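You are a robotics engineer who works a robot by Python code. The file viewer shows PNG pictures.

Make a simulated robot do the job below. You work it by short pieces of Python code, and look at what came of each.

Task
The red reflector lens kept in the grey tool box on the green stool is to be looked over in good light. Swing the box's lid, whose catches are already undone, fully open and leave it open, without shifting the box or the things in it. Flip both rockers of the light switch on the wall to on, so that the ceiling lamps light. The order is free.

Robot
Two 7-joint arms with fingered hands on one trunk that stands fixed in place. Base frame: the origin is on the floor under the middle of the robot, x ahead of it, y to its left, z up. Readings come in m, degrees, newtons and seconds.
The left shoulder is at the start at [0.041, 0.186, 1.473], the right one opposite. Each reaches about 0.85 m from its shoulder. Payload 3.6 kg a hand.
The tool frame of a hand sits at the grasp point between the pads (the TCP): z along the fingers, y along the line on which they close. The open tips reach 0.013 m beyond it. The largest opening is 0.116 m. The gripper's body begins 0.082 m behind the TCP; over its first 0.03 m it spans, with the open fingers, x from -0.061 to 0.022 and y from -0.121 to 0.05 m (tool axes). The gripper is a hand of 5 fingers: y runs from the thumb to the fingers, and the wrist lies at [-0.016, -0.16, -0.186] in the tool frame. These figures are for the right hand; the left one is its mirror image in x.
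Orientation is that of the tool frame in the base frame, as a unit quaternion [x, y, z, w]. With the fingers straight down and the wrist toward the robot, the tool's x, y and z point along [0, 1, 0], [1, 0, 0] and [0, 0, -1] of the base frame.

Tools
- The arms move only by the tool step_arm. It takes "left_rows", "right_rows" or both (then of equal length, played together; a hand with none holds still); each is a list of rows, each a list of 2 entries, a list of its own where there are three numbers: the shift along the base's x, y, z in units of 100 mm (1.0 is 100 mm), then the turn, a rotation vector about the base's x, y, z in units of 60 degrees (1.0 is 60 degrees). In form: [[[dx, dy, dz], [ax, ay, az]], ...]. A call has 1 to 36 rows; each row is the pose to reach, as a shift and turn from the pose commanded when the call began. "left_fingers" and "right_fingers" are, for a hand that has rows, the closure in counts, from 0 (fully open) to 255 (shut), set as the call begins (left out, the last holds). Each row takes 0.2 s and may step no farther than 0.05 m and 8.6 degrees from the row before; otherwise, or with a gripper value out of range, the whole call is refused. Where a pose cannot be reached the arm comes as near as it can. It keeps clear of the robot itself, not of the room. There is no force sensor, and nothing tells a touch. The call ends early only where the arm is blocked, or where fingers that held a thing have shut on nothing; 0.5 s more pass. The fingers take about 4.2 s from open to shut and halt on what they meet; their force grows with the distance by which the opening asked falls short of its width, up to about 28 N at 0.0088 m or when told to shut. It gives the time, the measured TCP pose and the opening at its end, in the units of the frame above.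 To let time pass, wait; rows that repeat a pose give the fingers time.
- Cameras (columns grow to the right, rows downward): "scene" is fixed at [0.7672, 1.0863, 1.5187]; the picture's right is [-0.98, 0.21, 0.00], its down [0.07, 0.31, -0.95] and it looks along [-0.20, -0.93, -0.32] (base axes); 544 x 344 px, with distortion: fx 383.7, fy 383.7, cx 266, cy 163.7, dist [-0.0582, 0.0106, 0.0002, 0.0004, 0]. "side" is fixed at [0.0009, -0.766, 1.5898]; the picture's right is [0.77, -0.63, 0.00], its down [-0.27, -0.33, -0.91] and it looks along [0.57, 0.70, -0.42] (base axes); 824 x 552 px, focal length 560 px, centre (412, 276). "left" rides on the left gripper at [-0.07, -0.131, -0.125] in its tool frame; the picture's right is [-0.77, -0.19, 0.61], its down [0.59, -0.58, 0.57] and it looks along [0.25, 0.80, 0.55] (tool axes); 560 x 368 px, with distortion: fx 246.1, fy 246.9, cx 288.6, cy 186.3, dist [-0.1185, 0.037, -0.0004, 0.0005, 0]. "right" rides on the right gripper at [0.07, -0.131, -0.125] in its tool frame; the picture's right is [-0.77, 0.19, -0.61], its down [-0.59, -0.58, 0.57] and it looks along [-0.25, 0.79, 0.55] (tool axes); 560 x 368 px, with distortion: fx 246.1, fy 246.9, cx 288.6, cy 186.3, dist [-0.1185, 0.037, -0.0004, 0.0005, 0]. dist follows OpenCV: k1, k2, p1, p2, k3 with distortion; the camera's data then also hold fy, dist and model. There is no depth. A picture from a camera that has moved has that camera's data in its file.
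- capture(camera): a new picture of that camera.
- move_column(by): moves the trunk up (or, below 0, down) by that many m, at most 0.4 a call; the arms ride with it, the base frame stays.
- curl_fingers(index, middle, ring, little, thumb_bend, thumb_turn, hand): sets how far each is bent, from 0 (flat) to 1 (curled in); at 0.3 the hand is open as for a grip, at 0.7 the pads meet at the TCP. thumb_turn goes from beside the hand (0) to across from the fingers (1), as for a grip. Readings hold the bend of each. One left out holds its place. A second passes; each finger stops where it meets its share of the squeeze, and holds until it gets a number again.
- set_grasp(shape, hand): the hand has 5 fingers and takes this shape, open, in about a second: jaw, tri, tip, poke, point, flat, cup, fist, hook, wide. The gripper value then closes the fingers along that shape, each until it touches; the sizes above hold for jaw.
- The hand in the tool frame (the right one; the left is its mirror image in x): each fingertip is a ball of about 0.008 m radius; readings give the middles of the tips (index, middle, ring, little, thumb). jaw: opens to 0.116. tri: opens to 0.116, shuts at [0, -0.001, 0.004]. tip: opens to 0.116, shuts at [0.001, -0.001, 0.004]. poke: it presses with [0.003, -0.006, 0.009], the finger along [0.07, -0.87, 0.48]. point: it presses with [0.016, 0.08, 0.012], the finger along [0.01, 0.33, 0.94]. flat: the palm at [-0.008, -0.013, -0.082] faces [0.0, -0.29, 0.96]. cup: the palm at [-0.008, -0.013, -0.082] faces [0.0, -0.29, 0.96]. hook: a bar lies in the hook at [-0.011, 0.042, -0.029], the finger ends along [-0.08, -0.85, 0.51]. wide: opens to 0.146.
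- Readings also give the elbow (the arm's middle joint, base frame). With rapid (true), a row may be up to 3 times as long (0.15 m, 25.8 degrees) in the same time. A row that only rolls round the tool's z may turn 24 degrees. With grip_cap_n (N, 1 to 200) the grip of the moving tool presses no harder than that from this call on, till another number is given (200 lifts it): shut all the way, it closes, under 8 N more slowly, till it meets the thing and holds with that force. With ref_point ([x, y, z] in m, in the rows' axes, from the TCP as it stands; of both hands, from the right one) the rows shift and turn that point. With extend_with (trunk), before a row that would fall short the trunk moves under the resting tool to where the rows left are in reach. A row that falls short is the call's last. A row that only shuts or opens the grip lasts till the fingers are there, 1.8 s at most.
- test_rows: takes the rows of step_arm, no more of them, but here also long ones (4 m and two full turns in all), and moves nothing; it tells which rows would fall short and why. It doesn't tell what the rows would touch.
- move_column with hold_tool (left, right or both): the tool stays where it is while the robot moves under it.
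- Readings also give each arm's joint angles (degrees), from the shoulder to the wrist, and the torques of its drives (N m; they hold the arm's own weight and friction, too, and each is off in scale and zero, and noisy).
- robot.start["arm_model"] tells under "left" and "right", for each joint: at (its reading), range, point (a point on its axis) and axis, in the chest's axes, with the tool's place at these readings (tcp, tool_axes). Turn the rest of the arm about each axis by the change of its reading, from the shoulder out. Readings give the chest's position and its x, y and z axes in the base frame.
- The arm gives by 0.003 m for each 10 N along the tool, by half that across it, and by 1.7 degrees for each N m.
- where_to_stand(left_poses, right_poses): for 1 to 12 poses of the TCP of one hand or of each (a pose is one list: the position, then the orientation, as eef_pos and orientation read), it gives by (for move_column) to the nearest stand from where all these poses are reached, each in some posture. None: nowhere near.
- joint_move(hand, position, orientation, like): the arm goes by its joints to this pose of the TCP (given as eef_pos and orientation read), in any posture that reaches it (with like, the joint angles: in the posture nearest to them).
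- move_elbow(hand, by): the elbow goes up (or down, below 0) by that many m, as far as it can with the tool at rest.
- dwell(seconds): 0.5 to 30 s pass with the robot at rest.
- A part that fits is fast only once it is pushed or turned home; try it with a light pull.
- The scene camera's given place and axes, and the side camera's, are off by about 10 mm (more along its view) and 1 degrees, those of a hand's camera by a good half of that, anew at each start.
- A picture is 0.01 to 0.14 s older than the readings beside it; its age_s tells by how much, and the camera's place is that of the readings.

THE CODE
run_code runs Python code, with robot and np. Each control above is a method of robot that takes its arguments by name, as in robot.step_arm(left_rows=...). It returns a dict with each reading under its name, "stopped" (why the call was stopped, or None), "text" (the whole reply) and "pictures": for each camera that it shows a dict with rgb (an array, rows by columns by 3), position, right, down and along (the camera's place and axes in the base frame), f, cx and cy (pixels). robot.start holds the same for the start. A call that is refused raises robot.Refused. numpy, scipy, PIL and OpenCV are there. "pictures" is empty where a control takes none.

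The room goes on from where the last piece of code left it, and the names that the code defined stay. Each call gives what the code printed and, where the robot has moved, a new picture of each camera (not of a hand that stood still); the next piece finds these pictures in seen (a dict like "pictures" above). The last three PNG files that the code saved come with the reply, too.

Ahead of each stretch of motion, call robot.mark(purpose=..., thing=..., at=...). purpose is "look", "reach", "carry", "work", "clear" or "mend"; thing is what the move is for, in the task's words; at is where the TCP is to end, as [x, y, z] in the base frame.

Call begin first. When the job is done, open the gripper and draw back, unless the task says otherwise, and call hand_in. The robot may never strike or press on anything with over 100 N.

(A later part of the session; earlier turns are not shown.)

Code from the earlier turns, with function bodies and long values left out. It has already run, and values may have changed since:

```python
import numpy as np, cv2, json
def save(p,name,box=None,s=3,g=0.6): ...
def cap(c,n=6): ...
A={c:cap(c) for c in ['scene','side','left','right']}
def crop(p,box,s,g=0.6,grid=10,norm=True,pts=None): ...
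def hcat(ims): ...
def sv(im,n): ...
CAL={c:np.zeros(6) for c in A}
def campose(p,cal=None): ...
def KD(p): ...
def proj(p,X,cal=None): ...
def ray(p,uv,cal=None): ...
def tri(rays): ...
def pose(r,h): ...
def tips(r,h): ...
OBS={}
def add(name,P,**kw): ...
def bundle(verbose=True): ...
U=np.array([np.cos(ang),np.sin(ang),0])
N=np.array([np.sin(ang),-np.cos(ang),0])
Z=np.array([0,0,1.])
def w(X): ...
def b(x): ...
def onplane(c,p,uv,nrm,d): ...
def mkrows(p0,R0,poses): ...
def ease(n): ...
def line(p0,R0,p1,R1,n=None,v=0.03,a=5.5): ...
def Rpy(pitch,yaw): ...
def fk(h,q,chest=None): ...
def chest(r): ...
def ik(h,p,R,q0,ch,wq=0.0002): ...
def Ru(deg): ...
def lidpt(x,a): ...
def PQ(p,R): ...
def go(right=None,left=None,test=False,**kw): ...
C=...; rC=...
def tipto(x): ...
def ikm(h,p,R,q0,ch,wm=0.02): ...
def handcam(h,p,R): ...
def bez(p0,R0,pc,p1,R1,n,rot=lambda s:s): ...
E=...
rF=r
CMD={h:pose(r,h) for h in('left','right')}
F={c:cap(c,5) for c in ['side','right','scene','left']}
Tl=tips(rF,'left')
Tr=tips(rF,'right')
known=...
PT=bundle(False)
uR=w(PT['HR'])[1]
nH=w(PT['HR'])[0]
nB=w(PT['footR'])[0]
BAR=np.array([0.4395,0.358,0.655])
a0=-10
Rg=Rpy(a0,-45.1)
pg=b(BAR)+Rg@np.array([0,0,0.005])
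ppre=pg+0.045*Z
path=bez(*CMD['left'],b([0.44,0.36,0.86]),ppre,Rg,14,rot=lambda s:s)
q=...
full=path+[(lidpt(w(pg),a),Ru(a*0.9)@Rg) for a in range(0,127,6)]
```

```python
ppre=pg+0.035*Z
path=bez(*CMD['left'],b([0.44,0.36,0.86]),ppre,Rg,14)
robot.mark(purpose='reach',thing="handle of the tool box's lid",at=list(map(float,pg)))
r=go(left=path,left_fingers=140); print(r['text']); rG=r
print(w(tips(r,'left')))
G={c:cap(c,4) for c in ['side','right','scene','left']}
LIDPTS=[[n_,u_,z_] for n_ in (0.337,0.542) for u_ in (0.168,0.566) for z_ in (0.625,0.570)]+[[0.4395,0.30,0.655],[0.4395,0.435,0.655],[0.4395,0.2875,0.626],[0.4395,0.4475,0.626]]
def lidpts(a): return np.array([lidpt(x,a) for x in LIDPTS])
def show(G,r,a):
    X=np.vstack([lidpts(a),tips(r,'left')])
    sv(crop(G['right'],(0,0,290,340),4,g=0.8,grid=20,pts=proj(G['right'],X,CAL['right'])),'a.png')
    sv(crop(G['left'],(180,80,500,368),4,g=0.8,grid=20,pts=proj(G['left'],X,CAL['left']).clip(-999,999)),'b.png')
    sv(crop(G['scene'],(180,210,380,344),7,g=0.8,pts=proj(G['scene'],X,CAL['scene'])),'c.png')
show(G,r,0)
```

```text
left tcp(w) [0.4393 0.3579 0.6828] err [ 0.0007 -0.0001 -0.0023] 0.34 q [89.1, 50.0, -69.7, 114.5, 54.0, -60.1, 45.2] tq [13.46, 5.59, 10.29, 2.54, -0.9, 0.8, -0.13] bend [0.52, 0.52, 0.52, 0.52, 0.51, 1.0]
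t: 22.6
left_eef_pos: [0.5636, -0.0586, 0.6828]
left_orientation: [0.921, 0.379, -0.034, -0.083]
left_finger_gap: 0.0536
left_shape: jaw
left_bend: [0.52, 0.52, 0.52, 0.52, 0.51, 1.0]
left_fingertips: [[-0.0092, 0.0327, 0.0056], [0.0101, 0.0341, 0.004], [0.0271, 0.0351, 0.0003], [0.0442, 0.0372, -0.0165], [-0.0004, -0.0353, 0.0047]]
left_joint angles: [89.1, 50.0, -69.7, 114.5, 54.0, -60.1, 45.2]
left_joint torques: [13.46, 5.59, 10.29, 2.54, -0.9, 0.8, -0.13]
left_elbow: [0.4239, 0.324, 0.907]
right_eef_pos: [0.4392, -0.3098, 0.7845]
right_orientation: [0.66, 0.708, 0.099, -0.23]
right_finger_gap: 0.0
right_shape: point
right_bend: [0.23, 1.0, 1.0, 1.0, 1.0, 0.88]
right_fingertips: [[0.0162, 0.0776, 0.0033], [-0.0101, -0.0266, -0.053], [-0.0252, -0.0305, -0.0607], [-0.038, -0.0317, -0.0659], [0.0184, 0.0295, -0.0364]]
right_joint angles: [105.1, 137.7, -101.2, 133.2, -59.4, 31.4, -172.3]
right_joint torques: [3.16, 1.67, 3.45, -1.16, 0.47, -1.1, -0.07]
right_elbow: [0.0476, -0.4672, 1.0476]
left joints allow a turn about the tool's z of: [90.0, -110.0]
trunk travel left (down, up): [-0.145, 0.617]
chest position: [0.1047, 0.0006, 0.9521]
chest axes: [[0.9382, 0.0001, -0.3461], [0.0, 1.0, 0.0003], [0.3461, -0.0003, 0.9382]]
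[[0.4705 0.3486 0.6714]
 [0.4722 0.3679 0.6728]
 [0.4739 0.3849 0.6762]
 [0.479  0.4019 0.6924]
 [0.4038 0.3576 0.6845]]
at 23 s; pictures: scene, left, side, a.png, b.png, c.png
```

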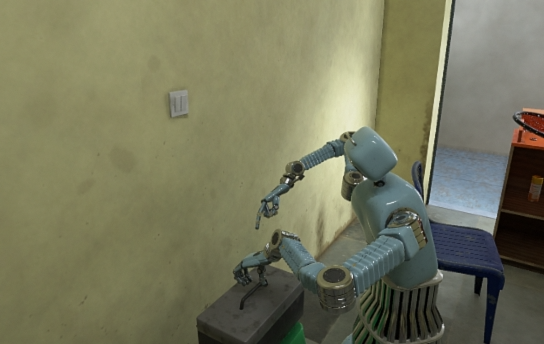

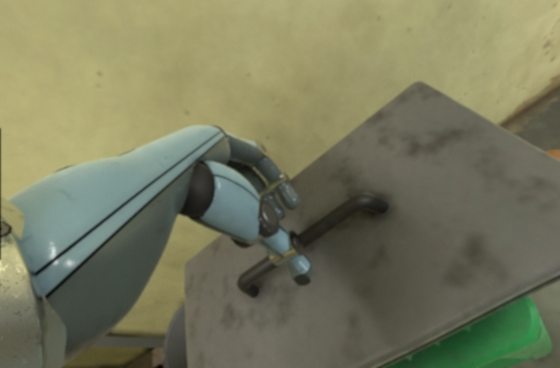

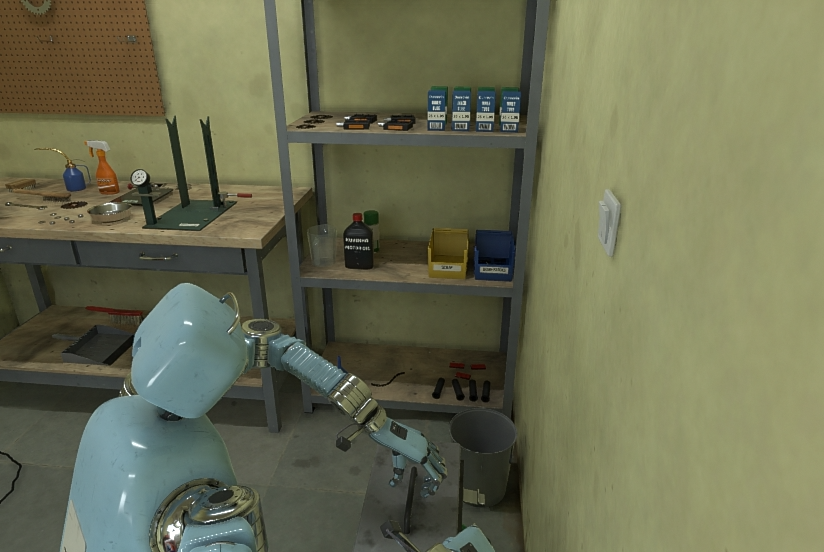

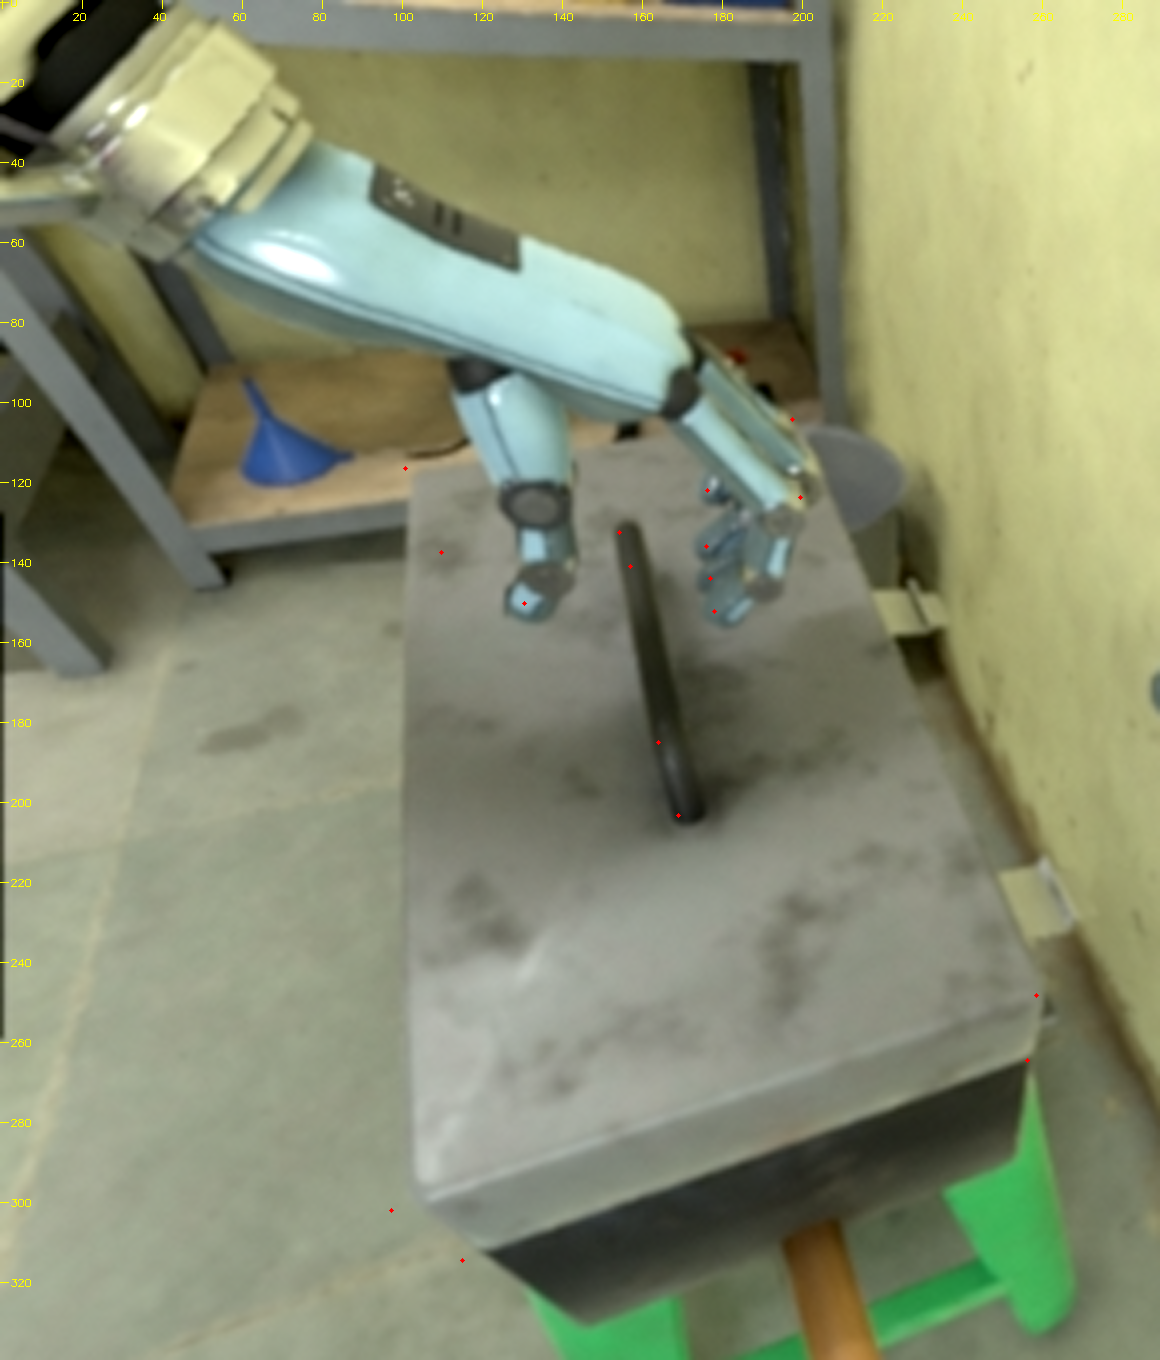

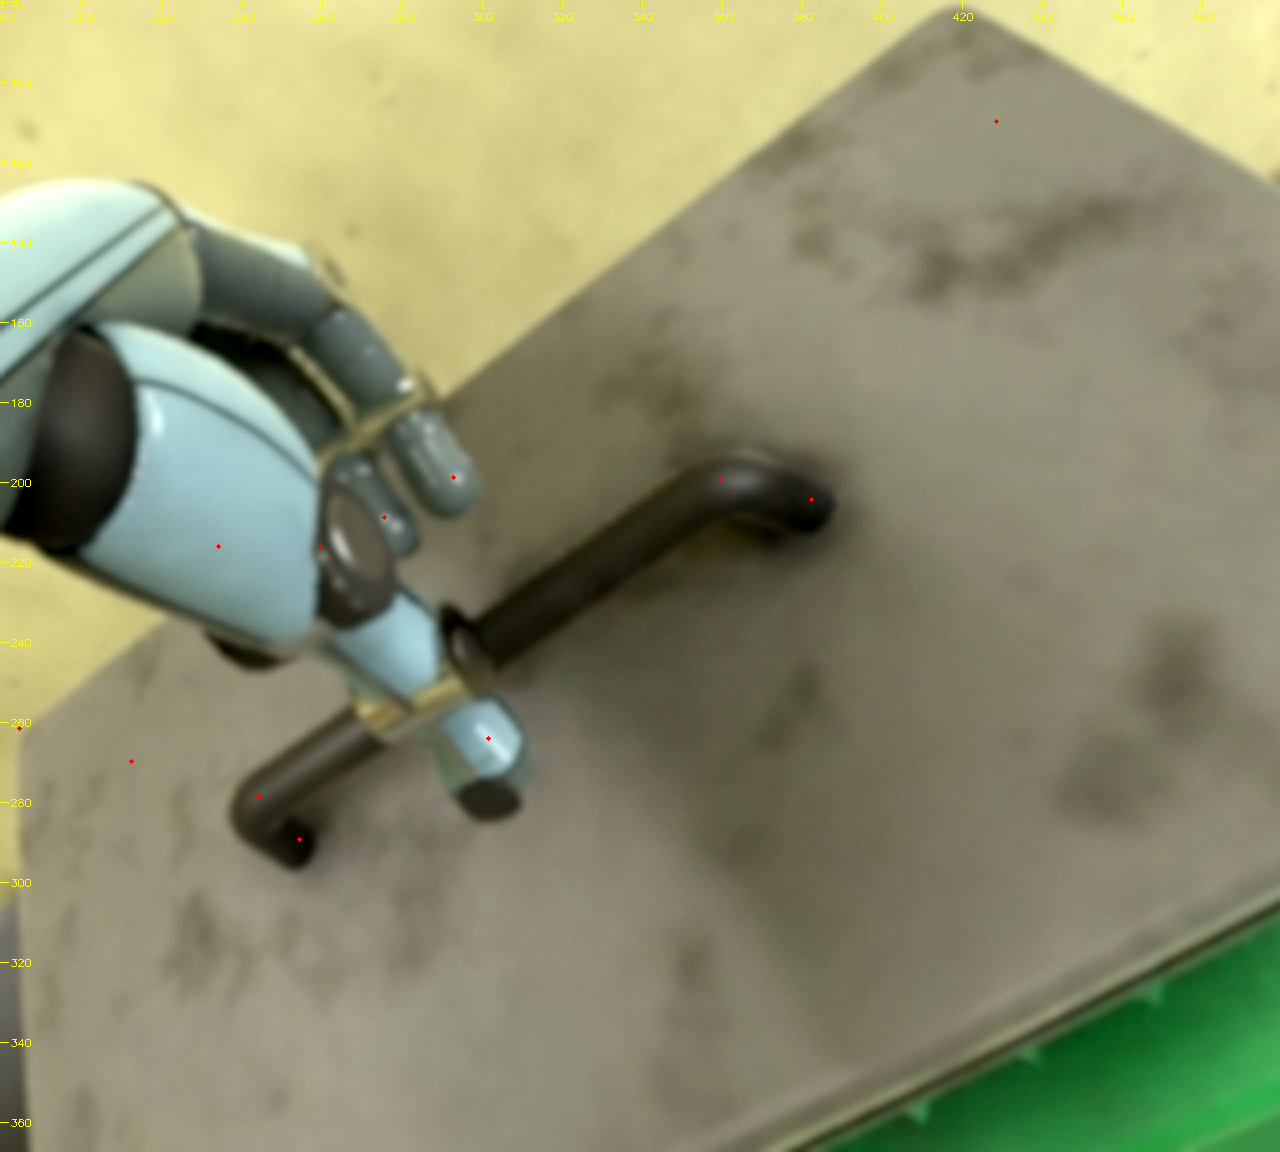

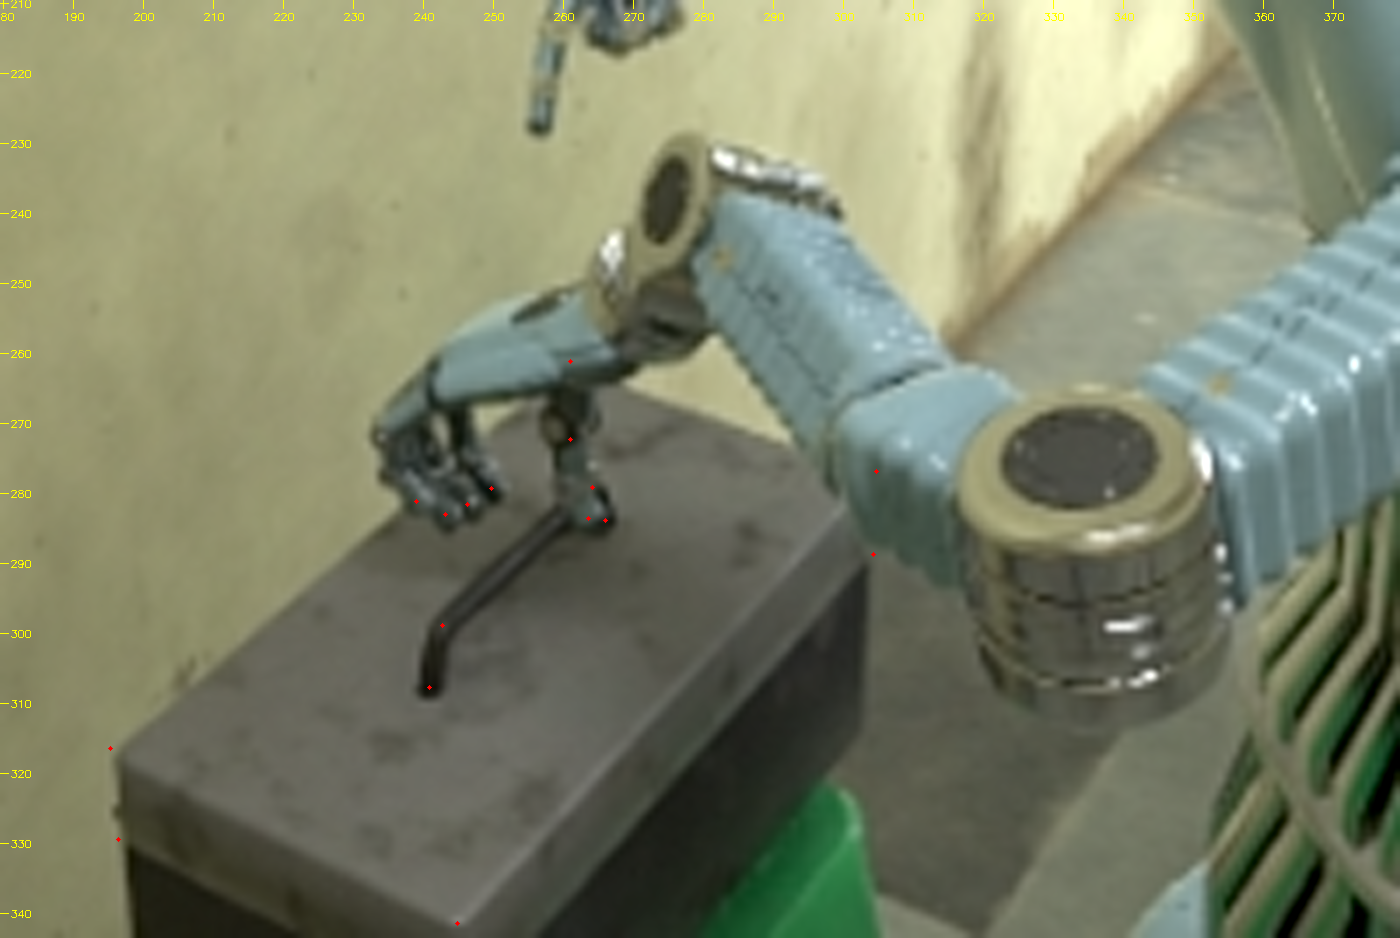

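```python
BAR=np.array([0.440,0.358,0.655]); HINGE=np.array([0.338,0.3675,0.570])
pg=b(BAR)+Rg@np.array([0,0,0.003])
r=go(left=line(*CMD['left'],pg,Rg,n=5),left_fingers=165); print(w(tips(r,'left')))
r=go(left=[(pg,Rg)],left_fingers=255,grip_cap_n=12); print(r['text']); print(w(tips(r,'left'))); rH=r
H={c:cap(c,3) for c in ['right','scene','left']}
show(H,r,0)
sv(crop(H['right'],(110,90,220,220),9,g=0.8),'c.png')
```

```text
left tcp(w) [0.4392 0.3593 0.6503] err [-0.0003  0.0013 -0.0017] 0.3 q [85.6, 48.4, -71.2, 112.7, 49.6, -58.0, 45.3] tq [13.27, 4.64, 10.08, 2.49, -0.9, 0.96, -0.2] bend [0.56, 0.56, 0.56, 0.56, 0.56, 1.0]
[[0.4657 0.3502 0.6406]
 [0.4656 0.3691 0.6403]
 [0.468  0.3862 0.6452]
 [0.4738 0.4035 0.6614]
 [0.4099 0.3602 0.6512]]
left tcp(w) [0.4395 0.3586 0.6484] err [ 0.0001  0.0006 -0.0036] 0.58 q [85.5, 48.3, -71.3, 112.6, 49.5, -57.8, 45.1] tq [14.88, 6.14, 11.54, 3.44, -0.94, 1.11, -0.04] bend [0.71, 0.71, 0.68, 0.71, 0.64, 1.0]
t: 26.3
left_eef_pos: [0.5643, -0.0582, 0.6484]
left_orientation: [0.921, 0.378, -0.033, -0.085]
left_finger_gap: 0.0068
left_shape: jaw
left_bend: [0.71, 0.71, 0.68, 0.71, 0.64, 1.0]
left_fingertips: [[-0.0079, 0.0028, 0.0053], [0.0103, 0.004, 0.0051], [0.028, 0.0108, -0.001], [0.0437, 0.0091, -0.0166], [0.001, -0.0111, 0.0031]]
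left_joint angles: [85.5, 48.3, -71.3, 112.6, 49.5, -57.8, 45.1]
left_joint torques: [14.88, 6.14, 11.54, 3.44, -0.94, 1.11, -0.04]
left_elbow: [0.4183, 0.3224, 0.8856]
right_eef_pos: [0.4395, -0.31, 0.7843]
right_orientation: [0.66, 0.708, 0.098, -0.231]
right_finger_gap: 0.0
right_shape: point
right_bend: [0.23, 1.0, 1.0, 1.0, 1.0, 0.88]
right_fingertips: [[0.0162, 0.0776, 0.0033], [-0.0101, -0.0266, -0.053], [-0.0252, -0.0305, -0.0607], [-0.038, -0.0317, -0.0659], [0.0184, 0.0295, -0.0364]]
right_joint angles: [105.1, 137.7, -101.2, 133.2, -59.4, 31.4, -172.3]
right_joint torques: [2.72, 3.01, 4.06, -1.36, 0.37, -1.03, -0.08]
right_elbow: [0.0476, -0.4672, 1.0476]
left joints allow a turn about the tool's z of: [80.0, -120.0]
trunk travel left (down, up): [-0.145, 0.617]
chest position: [0.1051, 0.0005, 0.952]
chest axes: [[0.938, -0.0002, -0.3466], [0.0003, 1.0, 0.0004], [0.3466, -0.0005, 0.938]]
[[0.4413 0.3507 0.6427]
 [0.4426 0.3689 0.6427]
 [0.4505 0.3866 0.6475]
 [0.4517 0.4022 0.6632]
 [0.4281 0.3597 0.6474]]
at 26 s; pictures: scene, left, side, a.png, b.png, c.png
```

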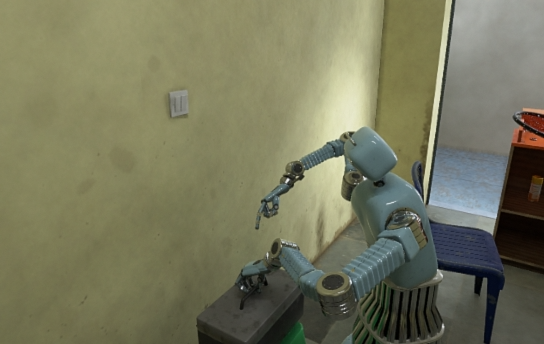

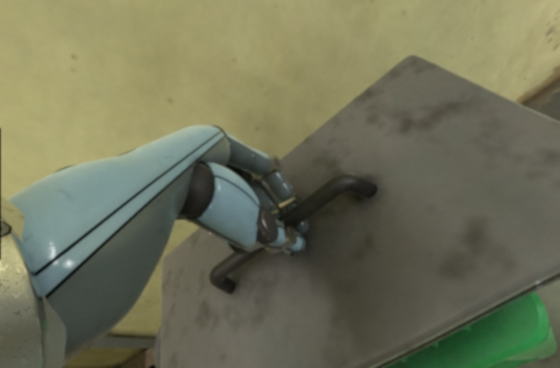

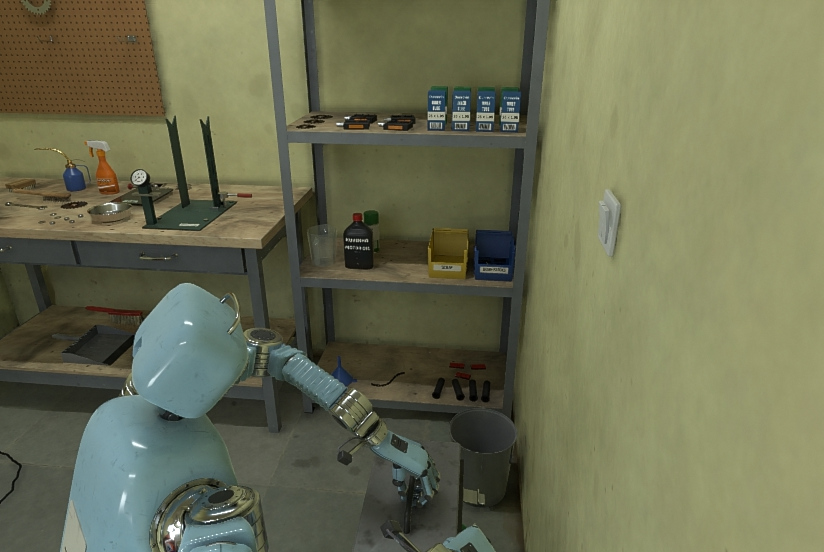

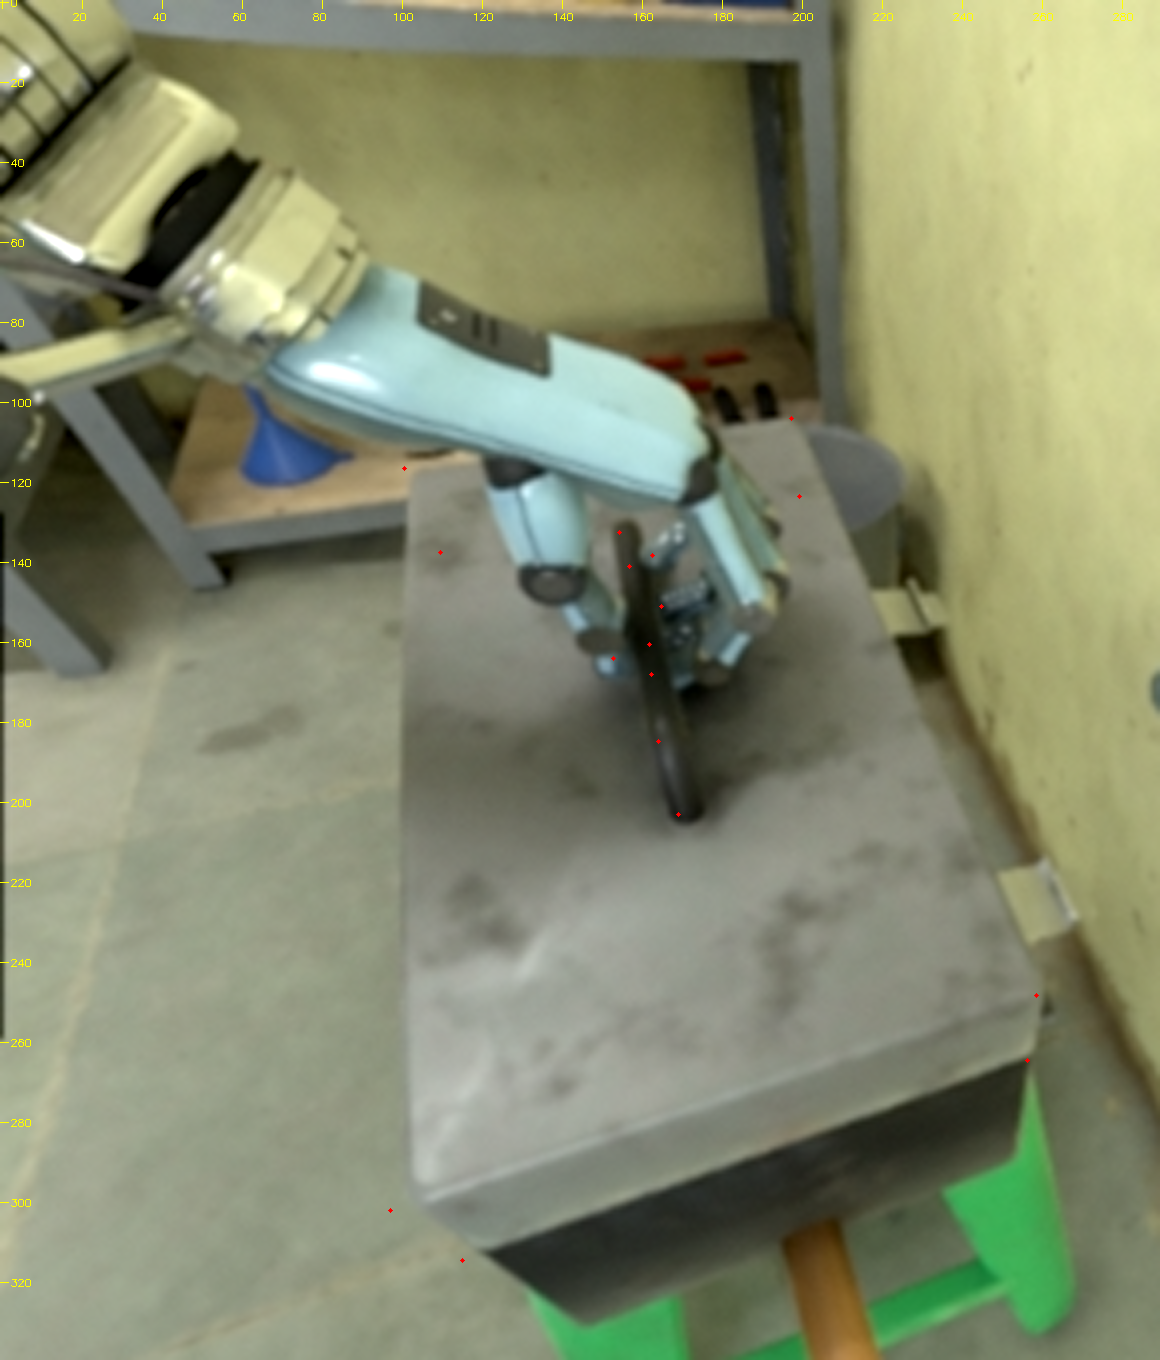

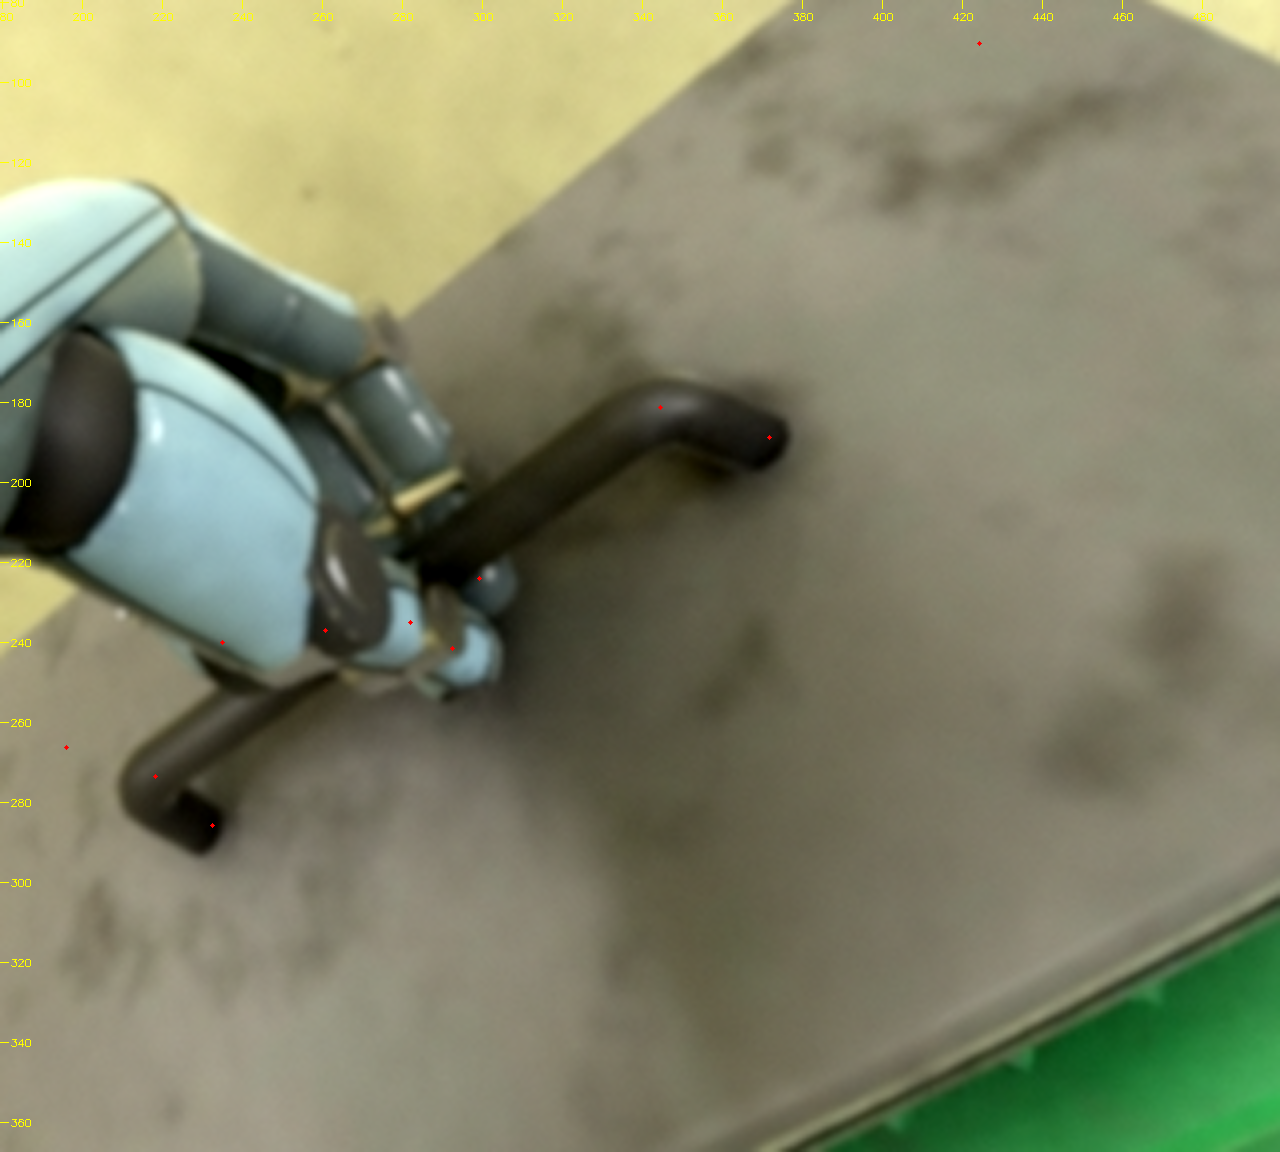

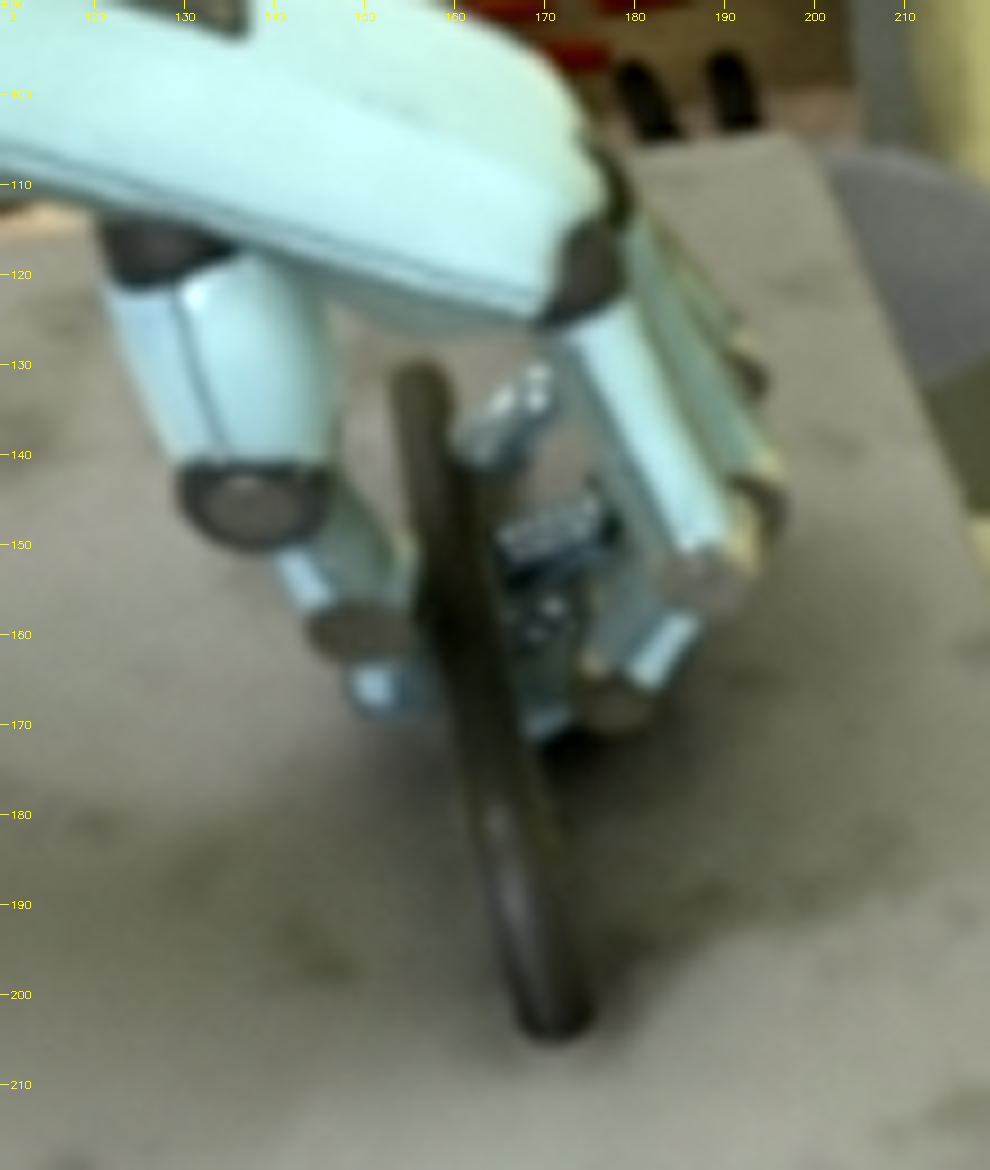

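```python
CMD['left']=(pg-0.002*Z,Rg)
GR=np.array([0.4395,0.358,0.649])
def arc(a): return (lidpt(GR,a),Ru(a)@Rg)
path=[arc(45*s) for s in ease(14)]
t=go(left=path,test=True); print(t)
if 'every row' in t:
    robot.mark(purpose='work',thing="tool box's lid",at=list(map(float,arc(100)[0])))
    r=go(left=path); print(r['left_finger_gap'],r['left_fingertips']); rI=r
    I={c:cap(c,3) for c in ['right','scene','left','side']}
    show(I,r,45)
```

```text
every row is in reach
left fingertips at the last pose, as now bent (base frame): [[0.502, -0.007, 0.696], [0.515, 0.005, 0.696], [0.53, 0.016, 0.705], [0.533, 0.035, 0.717], [0.499, 0.007, 0.689]]
left tcp(w) [0.3551 0.3577 0.699 ] err [ 0.0011 -0.0003  0.0014] 0.66 q [30.1, 60.3, -43.2, 135.4, -22.3, -24.2, 69.3] tq [5.41, 7.66, 6.2, 5.42, -0.31, 0.24, 0.03] bend [0.72, 0.72, 0.69, 0.7, 0.64, 1.0]
0.0057 [[-0.0085, 0.002, 0.0036], [0.0103, 0.0026, 0.0036], [0.028, 0.0108, -0.001], [0.044, 0.0097, -0.0174], [-0.0002, -0.0087, 0.0015]]
at 29 s; pictures: scene, left, side, a.png, b.png, c.png
```

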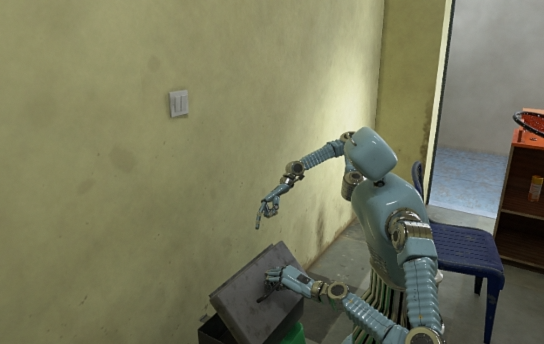

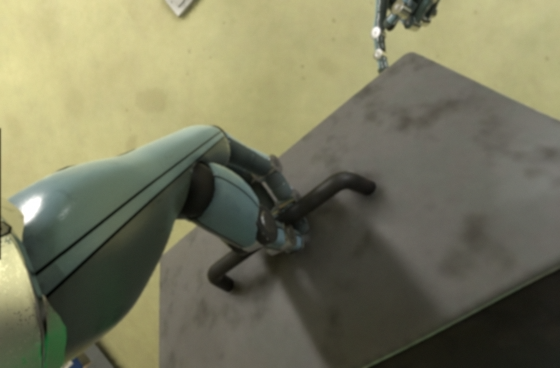

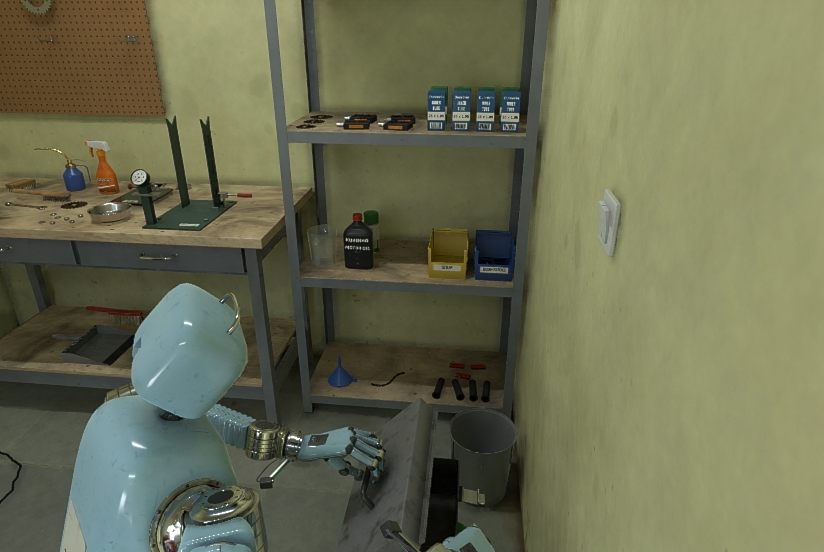

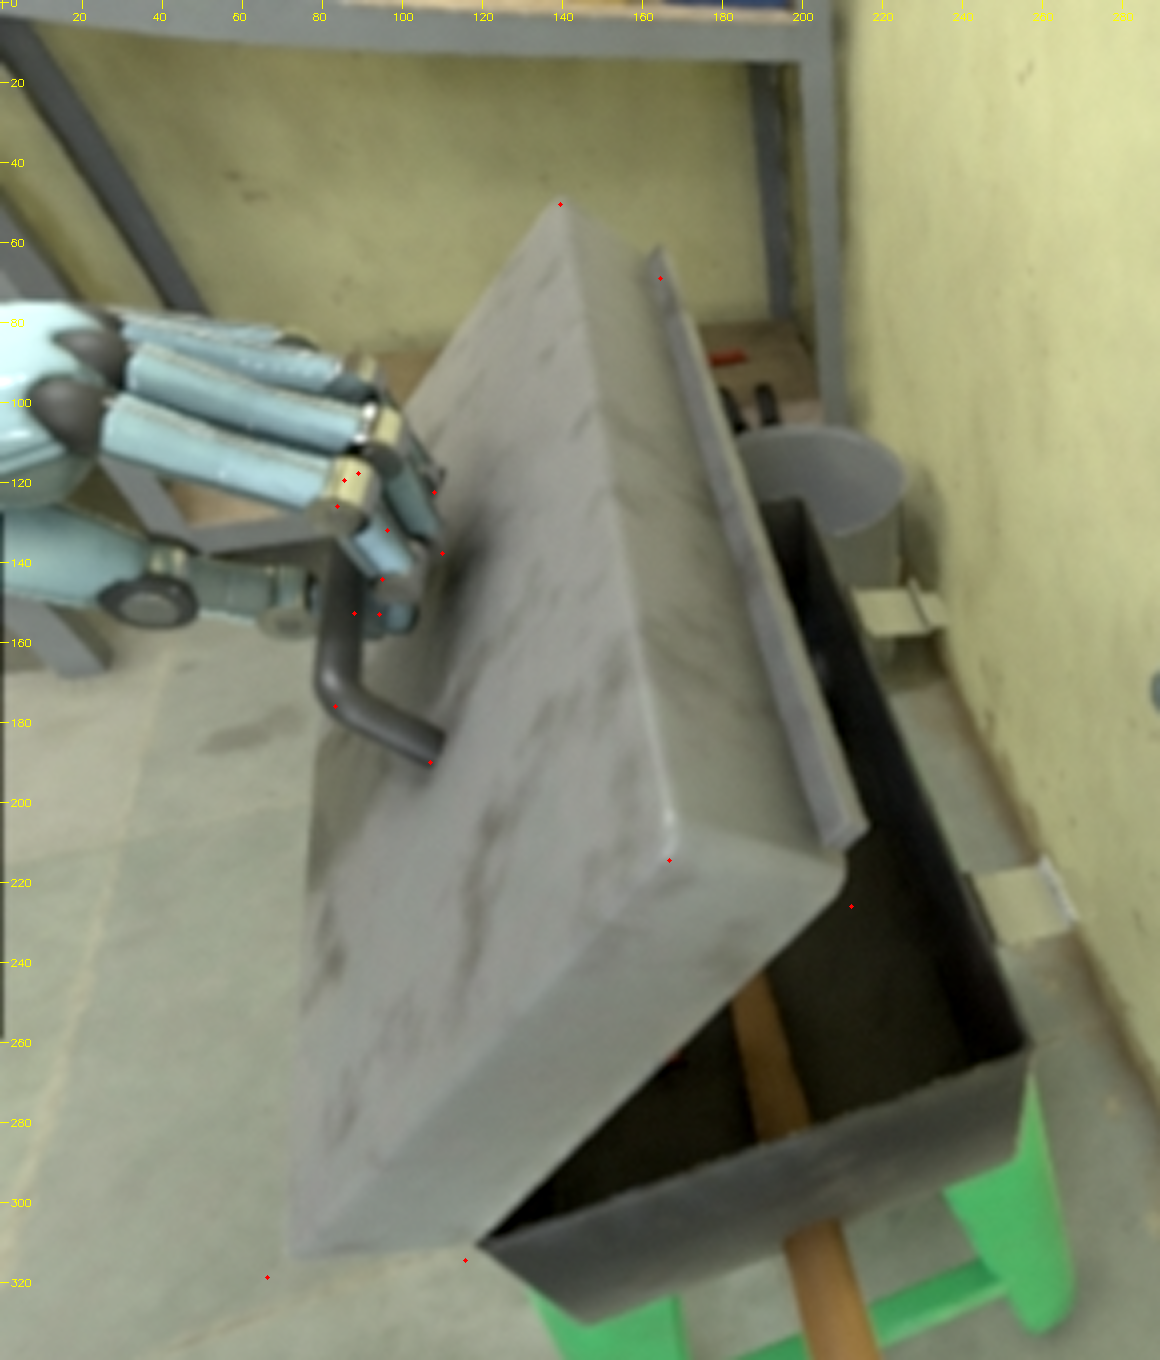

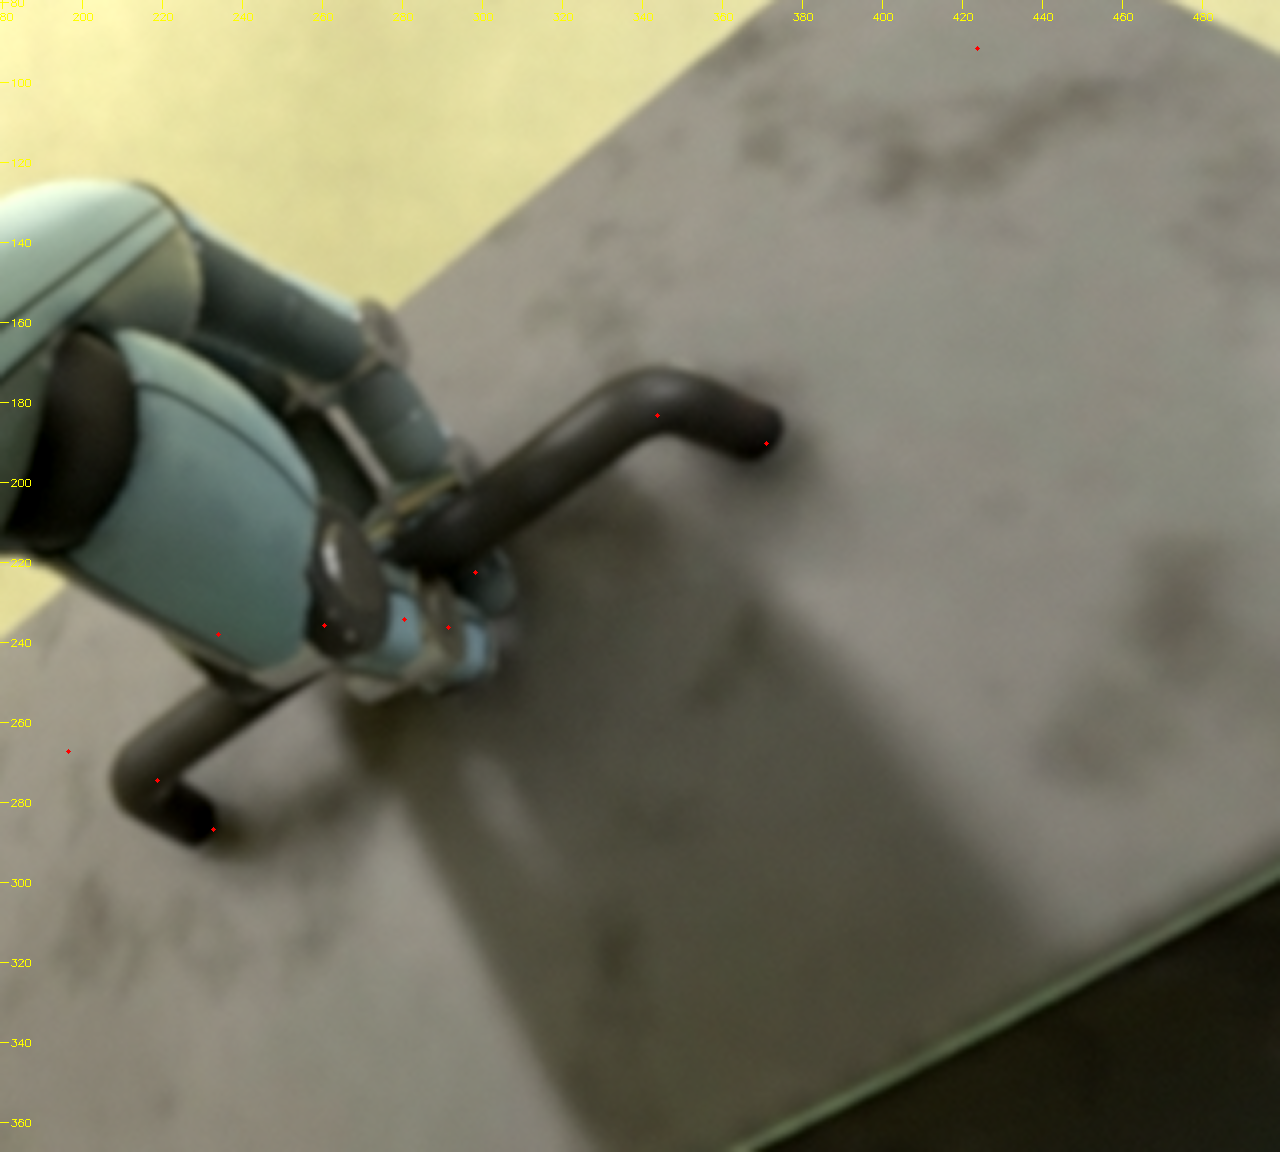

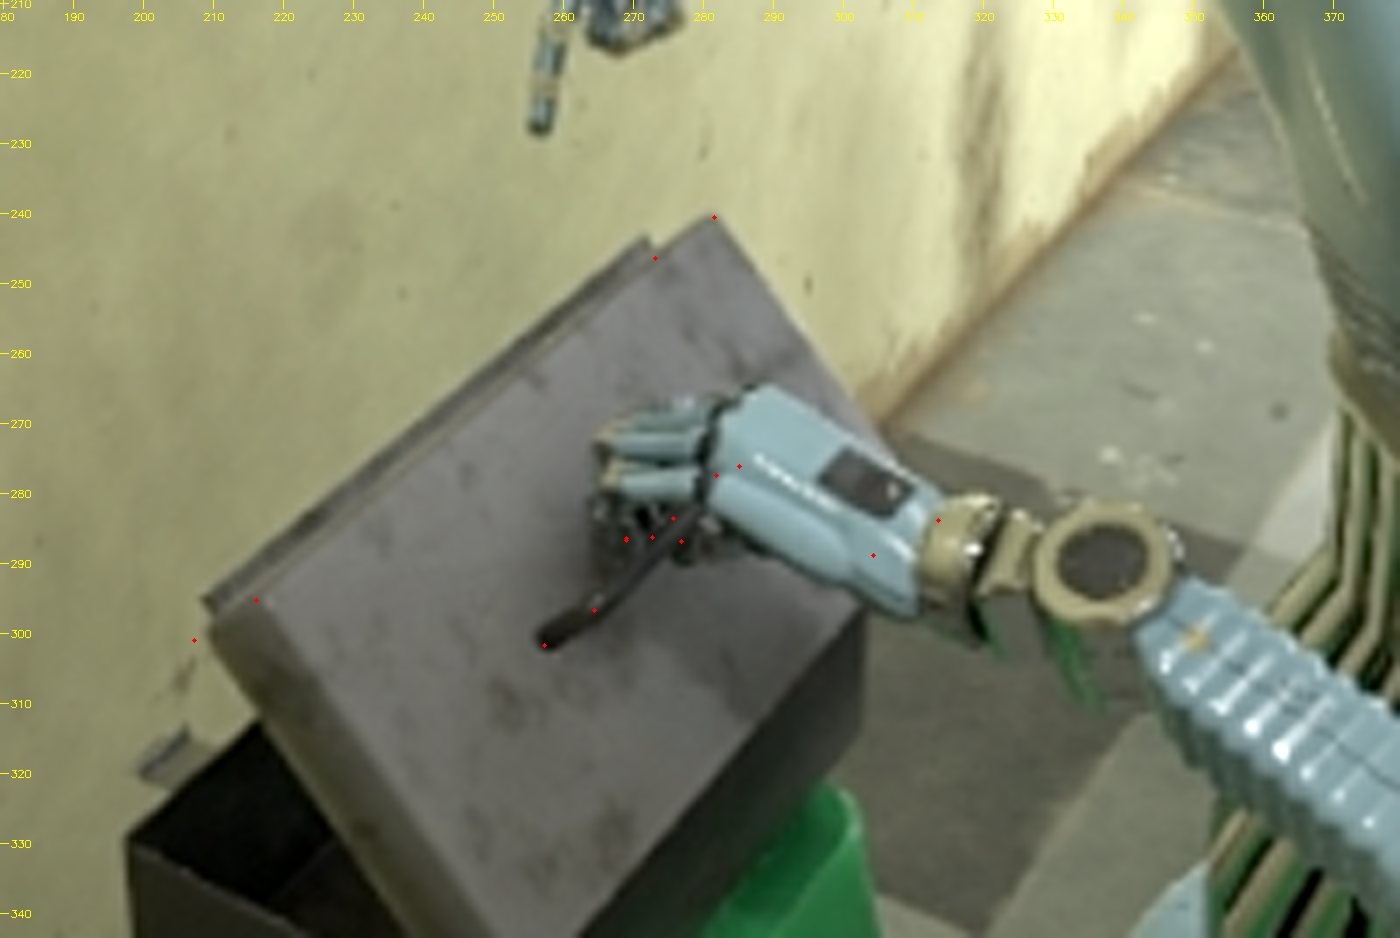

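```python
def T3(P,**kw):
    X,e=tri([ray(P[c],uv,CAL[c]) for c,uv in kw.items()]); return w(X),np.round(e,4)
print('FL45',T3(I,right=(139.7,48.5),scene=(216.5,294.5)))
print('FR45',T3(I,right=(168,213),scene=(281.5,240),left=(411.5,52)))
print('footR45',T3(I,right=(108,186.5),left=(370,187)))
print('hinge',w(onplane('right',I['right'],(119.5,310.5),U,0.169)),'front rim',w(onplane('right',I['right'],(257,261),U,0.169)),'lid rim front',w(onplane('right',I['right'],(211,221.5),U,0.169)),'lid top back',w(onplane('right',I['right'],(71.5,313.5),U,0.169)),'lid top front',w(onplane('right',I['right'],(168,213),U,0.169)))
HINGE=np.array([0.3395,0.3675,0.573]); GR=np.array([0.4395,0.358,0.650])
print(w(arc(45)[0]),w(CMD['left'][0]))
for amax in (88,100,110,120):
    n=int((amax-45)/3)
    print(amax,go(left=[arc(45+(amax-45)*s) for s in ease(n)],test=True).split('\n')[0])
q=np.array(rI['left_joint angles']); print(rI['left_elbow'])
for a in range(48,112,3):
    q,e=ik('left',*arc(a),q,chest(rI)); print(a,q.round(0),round(e,3),fk('left',q,chest(rI))[2][3].round(2))
```

```text
FL45 (array([0.4433, 0.5652, 0.7564]), array([0.0012, 0.0012]))
FR45 (array([0.4445, 0.1676, 0.7554]), array([0.0003, 0.0003, 0.0003]))
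footR45 (array([0.3725, 0.2878, 0.685 ]), array([0.0018, 0.0018]))
hinge [0.3442 0.169  0.576 ] front rim [0.5426 0.169  0.5808] lid rim front [0.4816 0.169  0.7219] lid top back [0.3066 0.169  0.6155] lid top front [0.4447 0.169  0.7536]
[0.3558 0.358  0.6982] [0.3539 0.358  0.6976]
88 every row is in reach
100 every row is in reach
110 every row is in reach
120 every row is in reach
[0.2164, 0.4428, 0.7748]
48 [ 24.  57. -39. 134. -27. -19.  70.] 0.0 [0.19 0.44 0.76]
51 [ 18.  54. -34. 133. -31. -13.  70.] 0.0 [0.17 0.43 0.74]
54 [ 13.  49. -29. 132. -34.  -7.  69.] 0.0 [0.14 0.42 0.72]
57 [  8.  44. -25. 130. -36.  -0.  67.] 0.0 [0.11 0.4  0.71]
60 [  4.  39. -21. 128. -37.   7.  65.] 0.0 [0.09 0.38 0.7 ]
63 [  1.  34. -18. 126. -37.  14.  62.] 0.0 [0.07 0.36 0.69]
66 [ -1.  30. -15. 123. -35.  20.  59.] 0.0 [0.05 0.34 0.68]
69 [ -2.  26. -13. 121. -34.  27.  56.] 0.0 [0.04 0.33 0.67]
72 [ -3.  23. -12. 118. -32.  32.  53.] 0.0 [0.03 0.31 0.67]
75 [ -4.  21. -10. 115. -31.  38.  51.] 0.0 [0.03 0.3  0.67]
78 [ -4.  19.  -9. 112. -29.  44.  48.] 0.0 [0.02 0.29 0.66]
81 [ -4.  17.  -8. 109. -27.  49.  46.] 0.0 [0.02 0.28 0.66]
84 [ -4.  15.  -7. 106. -26.  54.  44.] 0.0 [0.03 0.27 0.66]
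87 [ -3.  14.  -7. 102. -24.  59.  43.] 0.0 [0.03 0.26 0.65]
90 [ -2.  12.  -6.  98. -23.  64.  41.] 0.0 [0.03 0.26 0.65]
93 [ -1.  11.  -6.  94. -21.  69.  39.] 0.0 [0.04 0.25 0.65]
96 [  0.  10.  -5.  90. -20.  74.  38.] 0.0 [0.05 0.25 0.65]
99 [  2.   9.  -5.  86. -19.  79.  37.] 0.0 [0.05 0.24 0.64]
102 [  4.   9.  -5.  82. -17.  84.  36.] 0.0 [0.06 0.24 0.64]
105 [  6.   8.  -4.  77. -16.  89.  35.] 0.0 [0.07 0.23 0.64]
108 [  8.   7.  -4.  72. -15.  94.  34.] 0.0 [0.09 0.23 0.64]
111 [ 10.   6.  -4.  66. -14.  99.  33.] 0.0 [0.1  0.22 0.63]
at 29 s; pictures: scene, side
```

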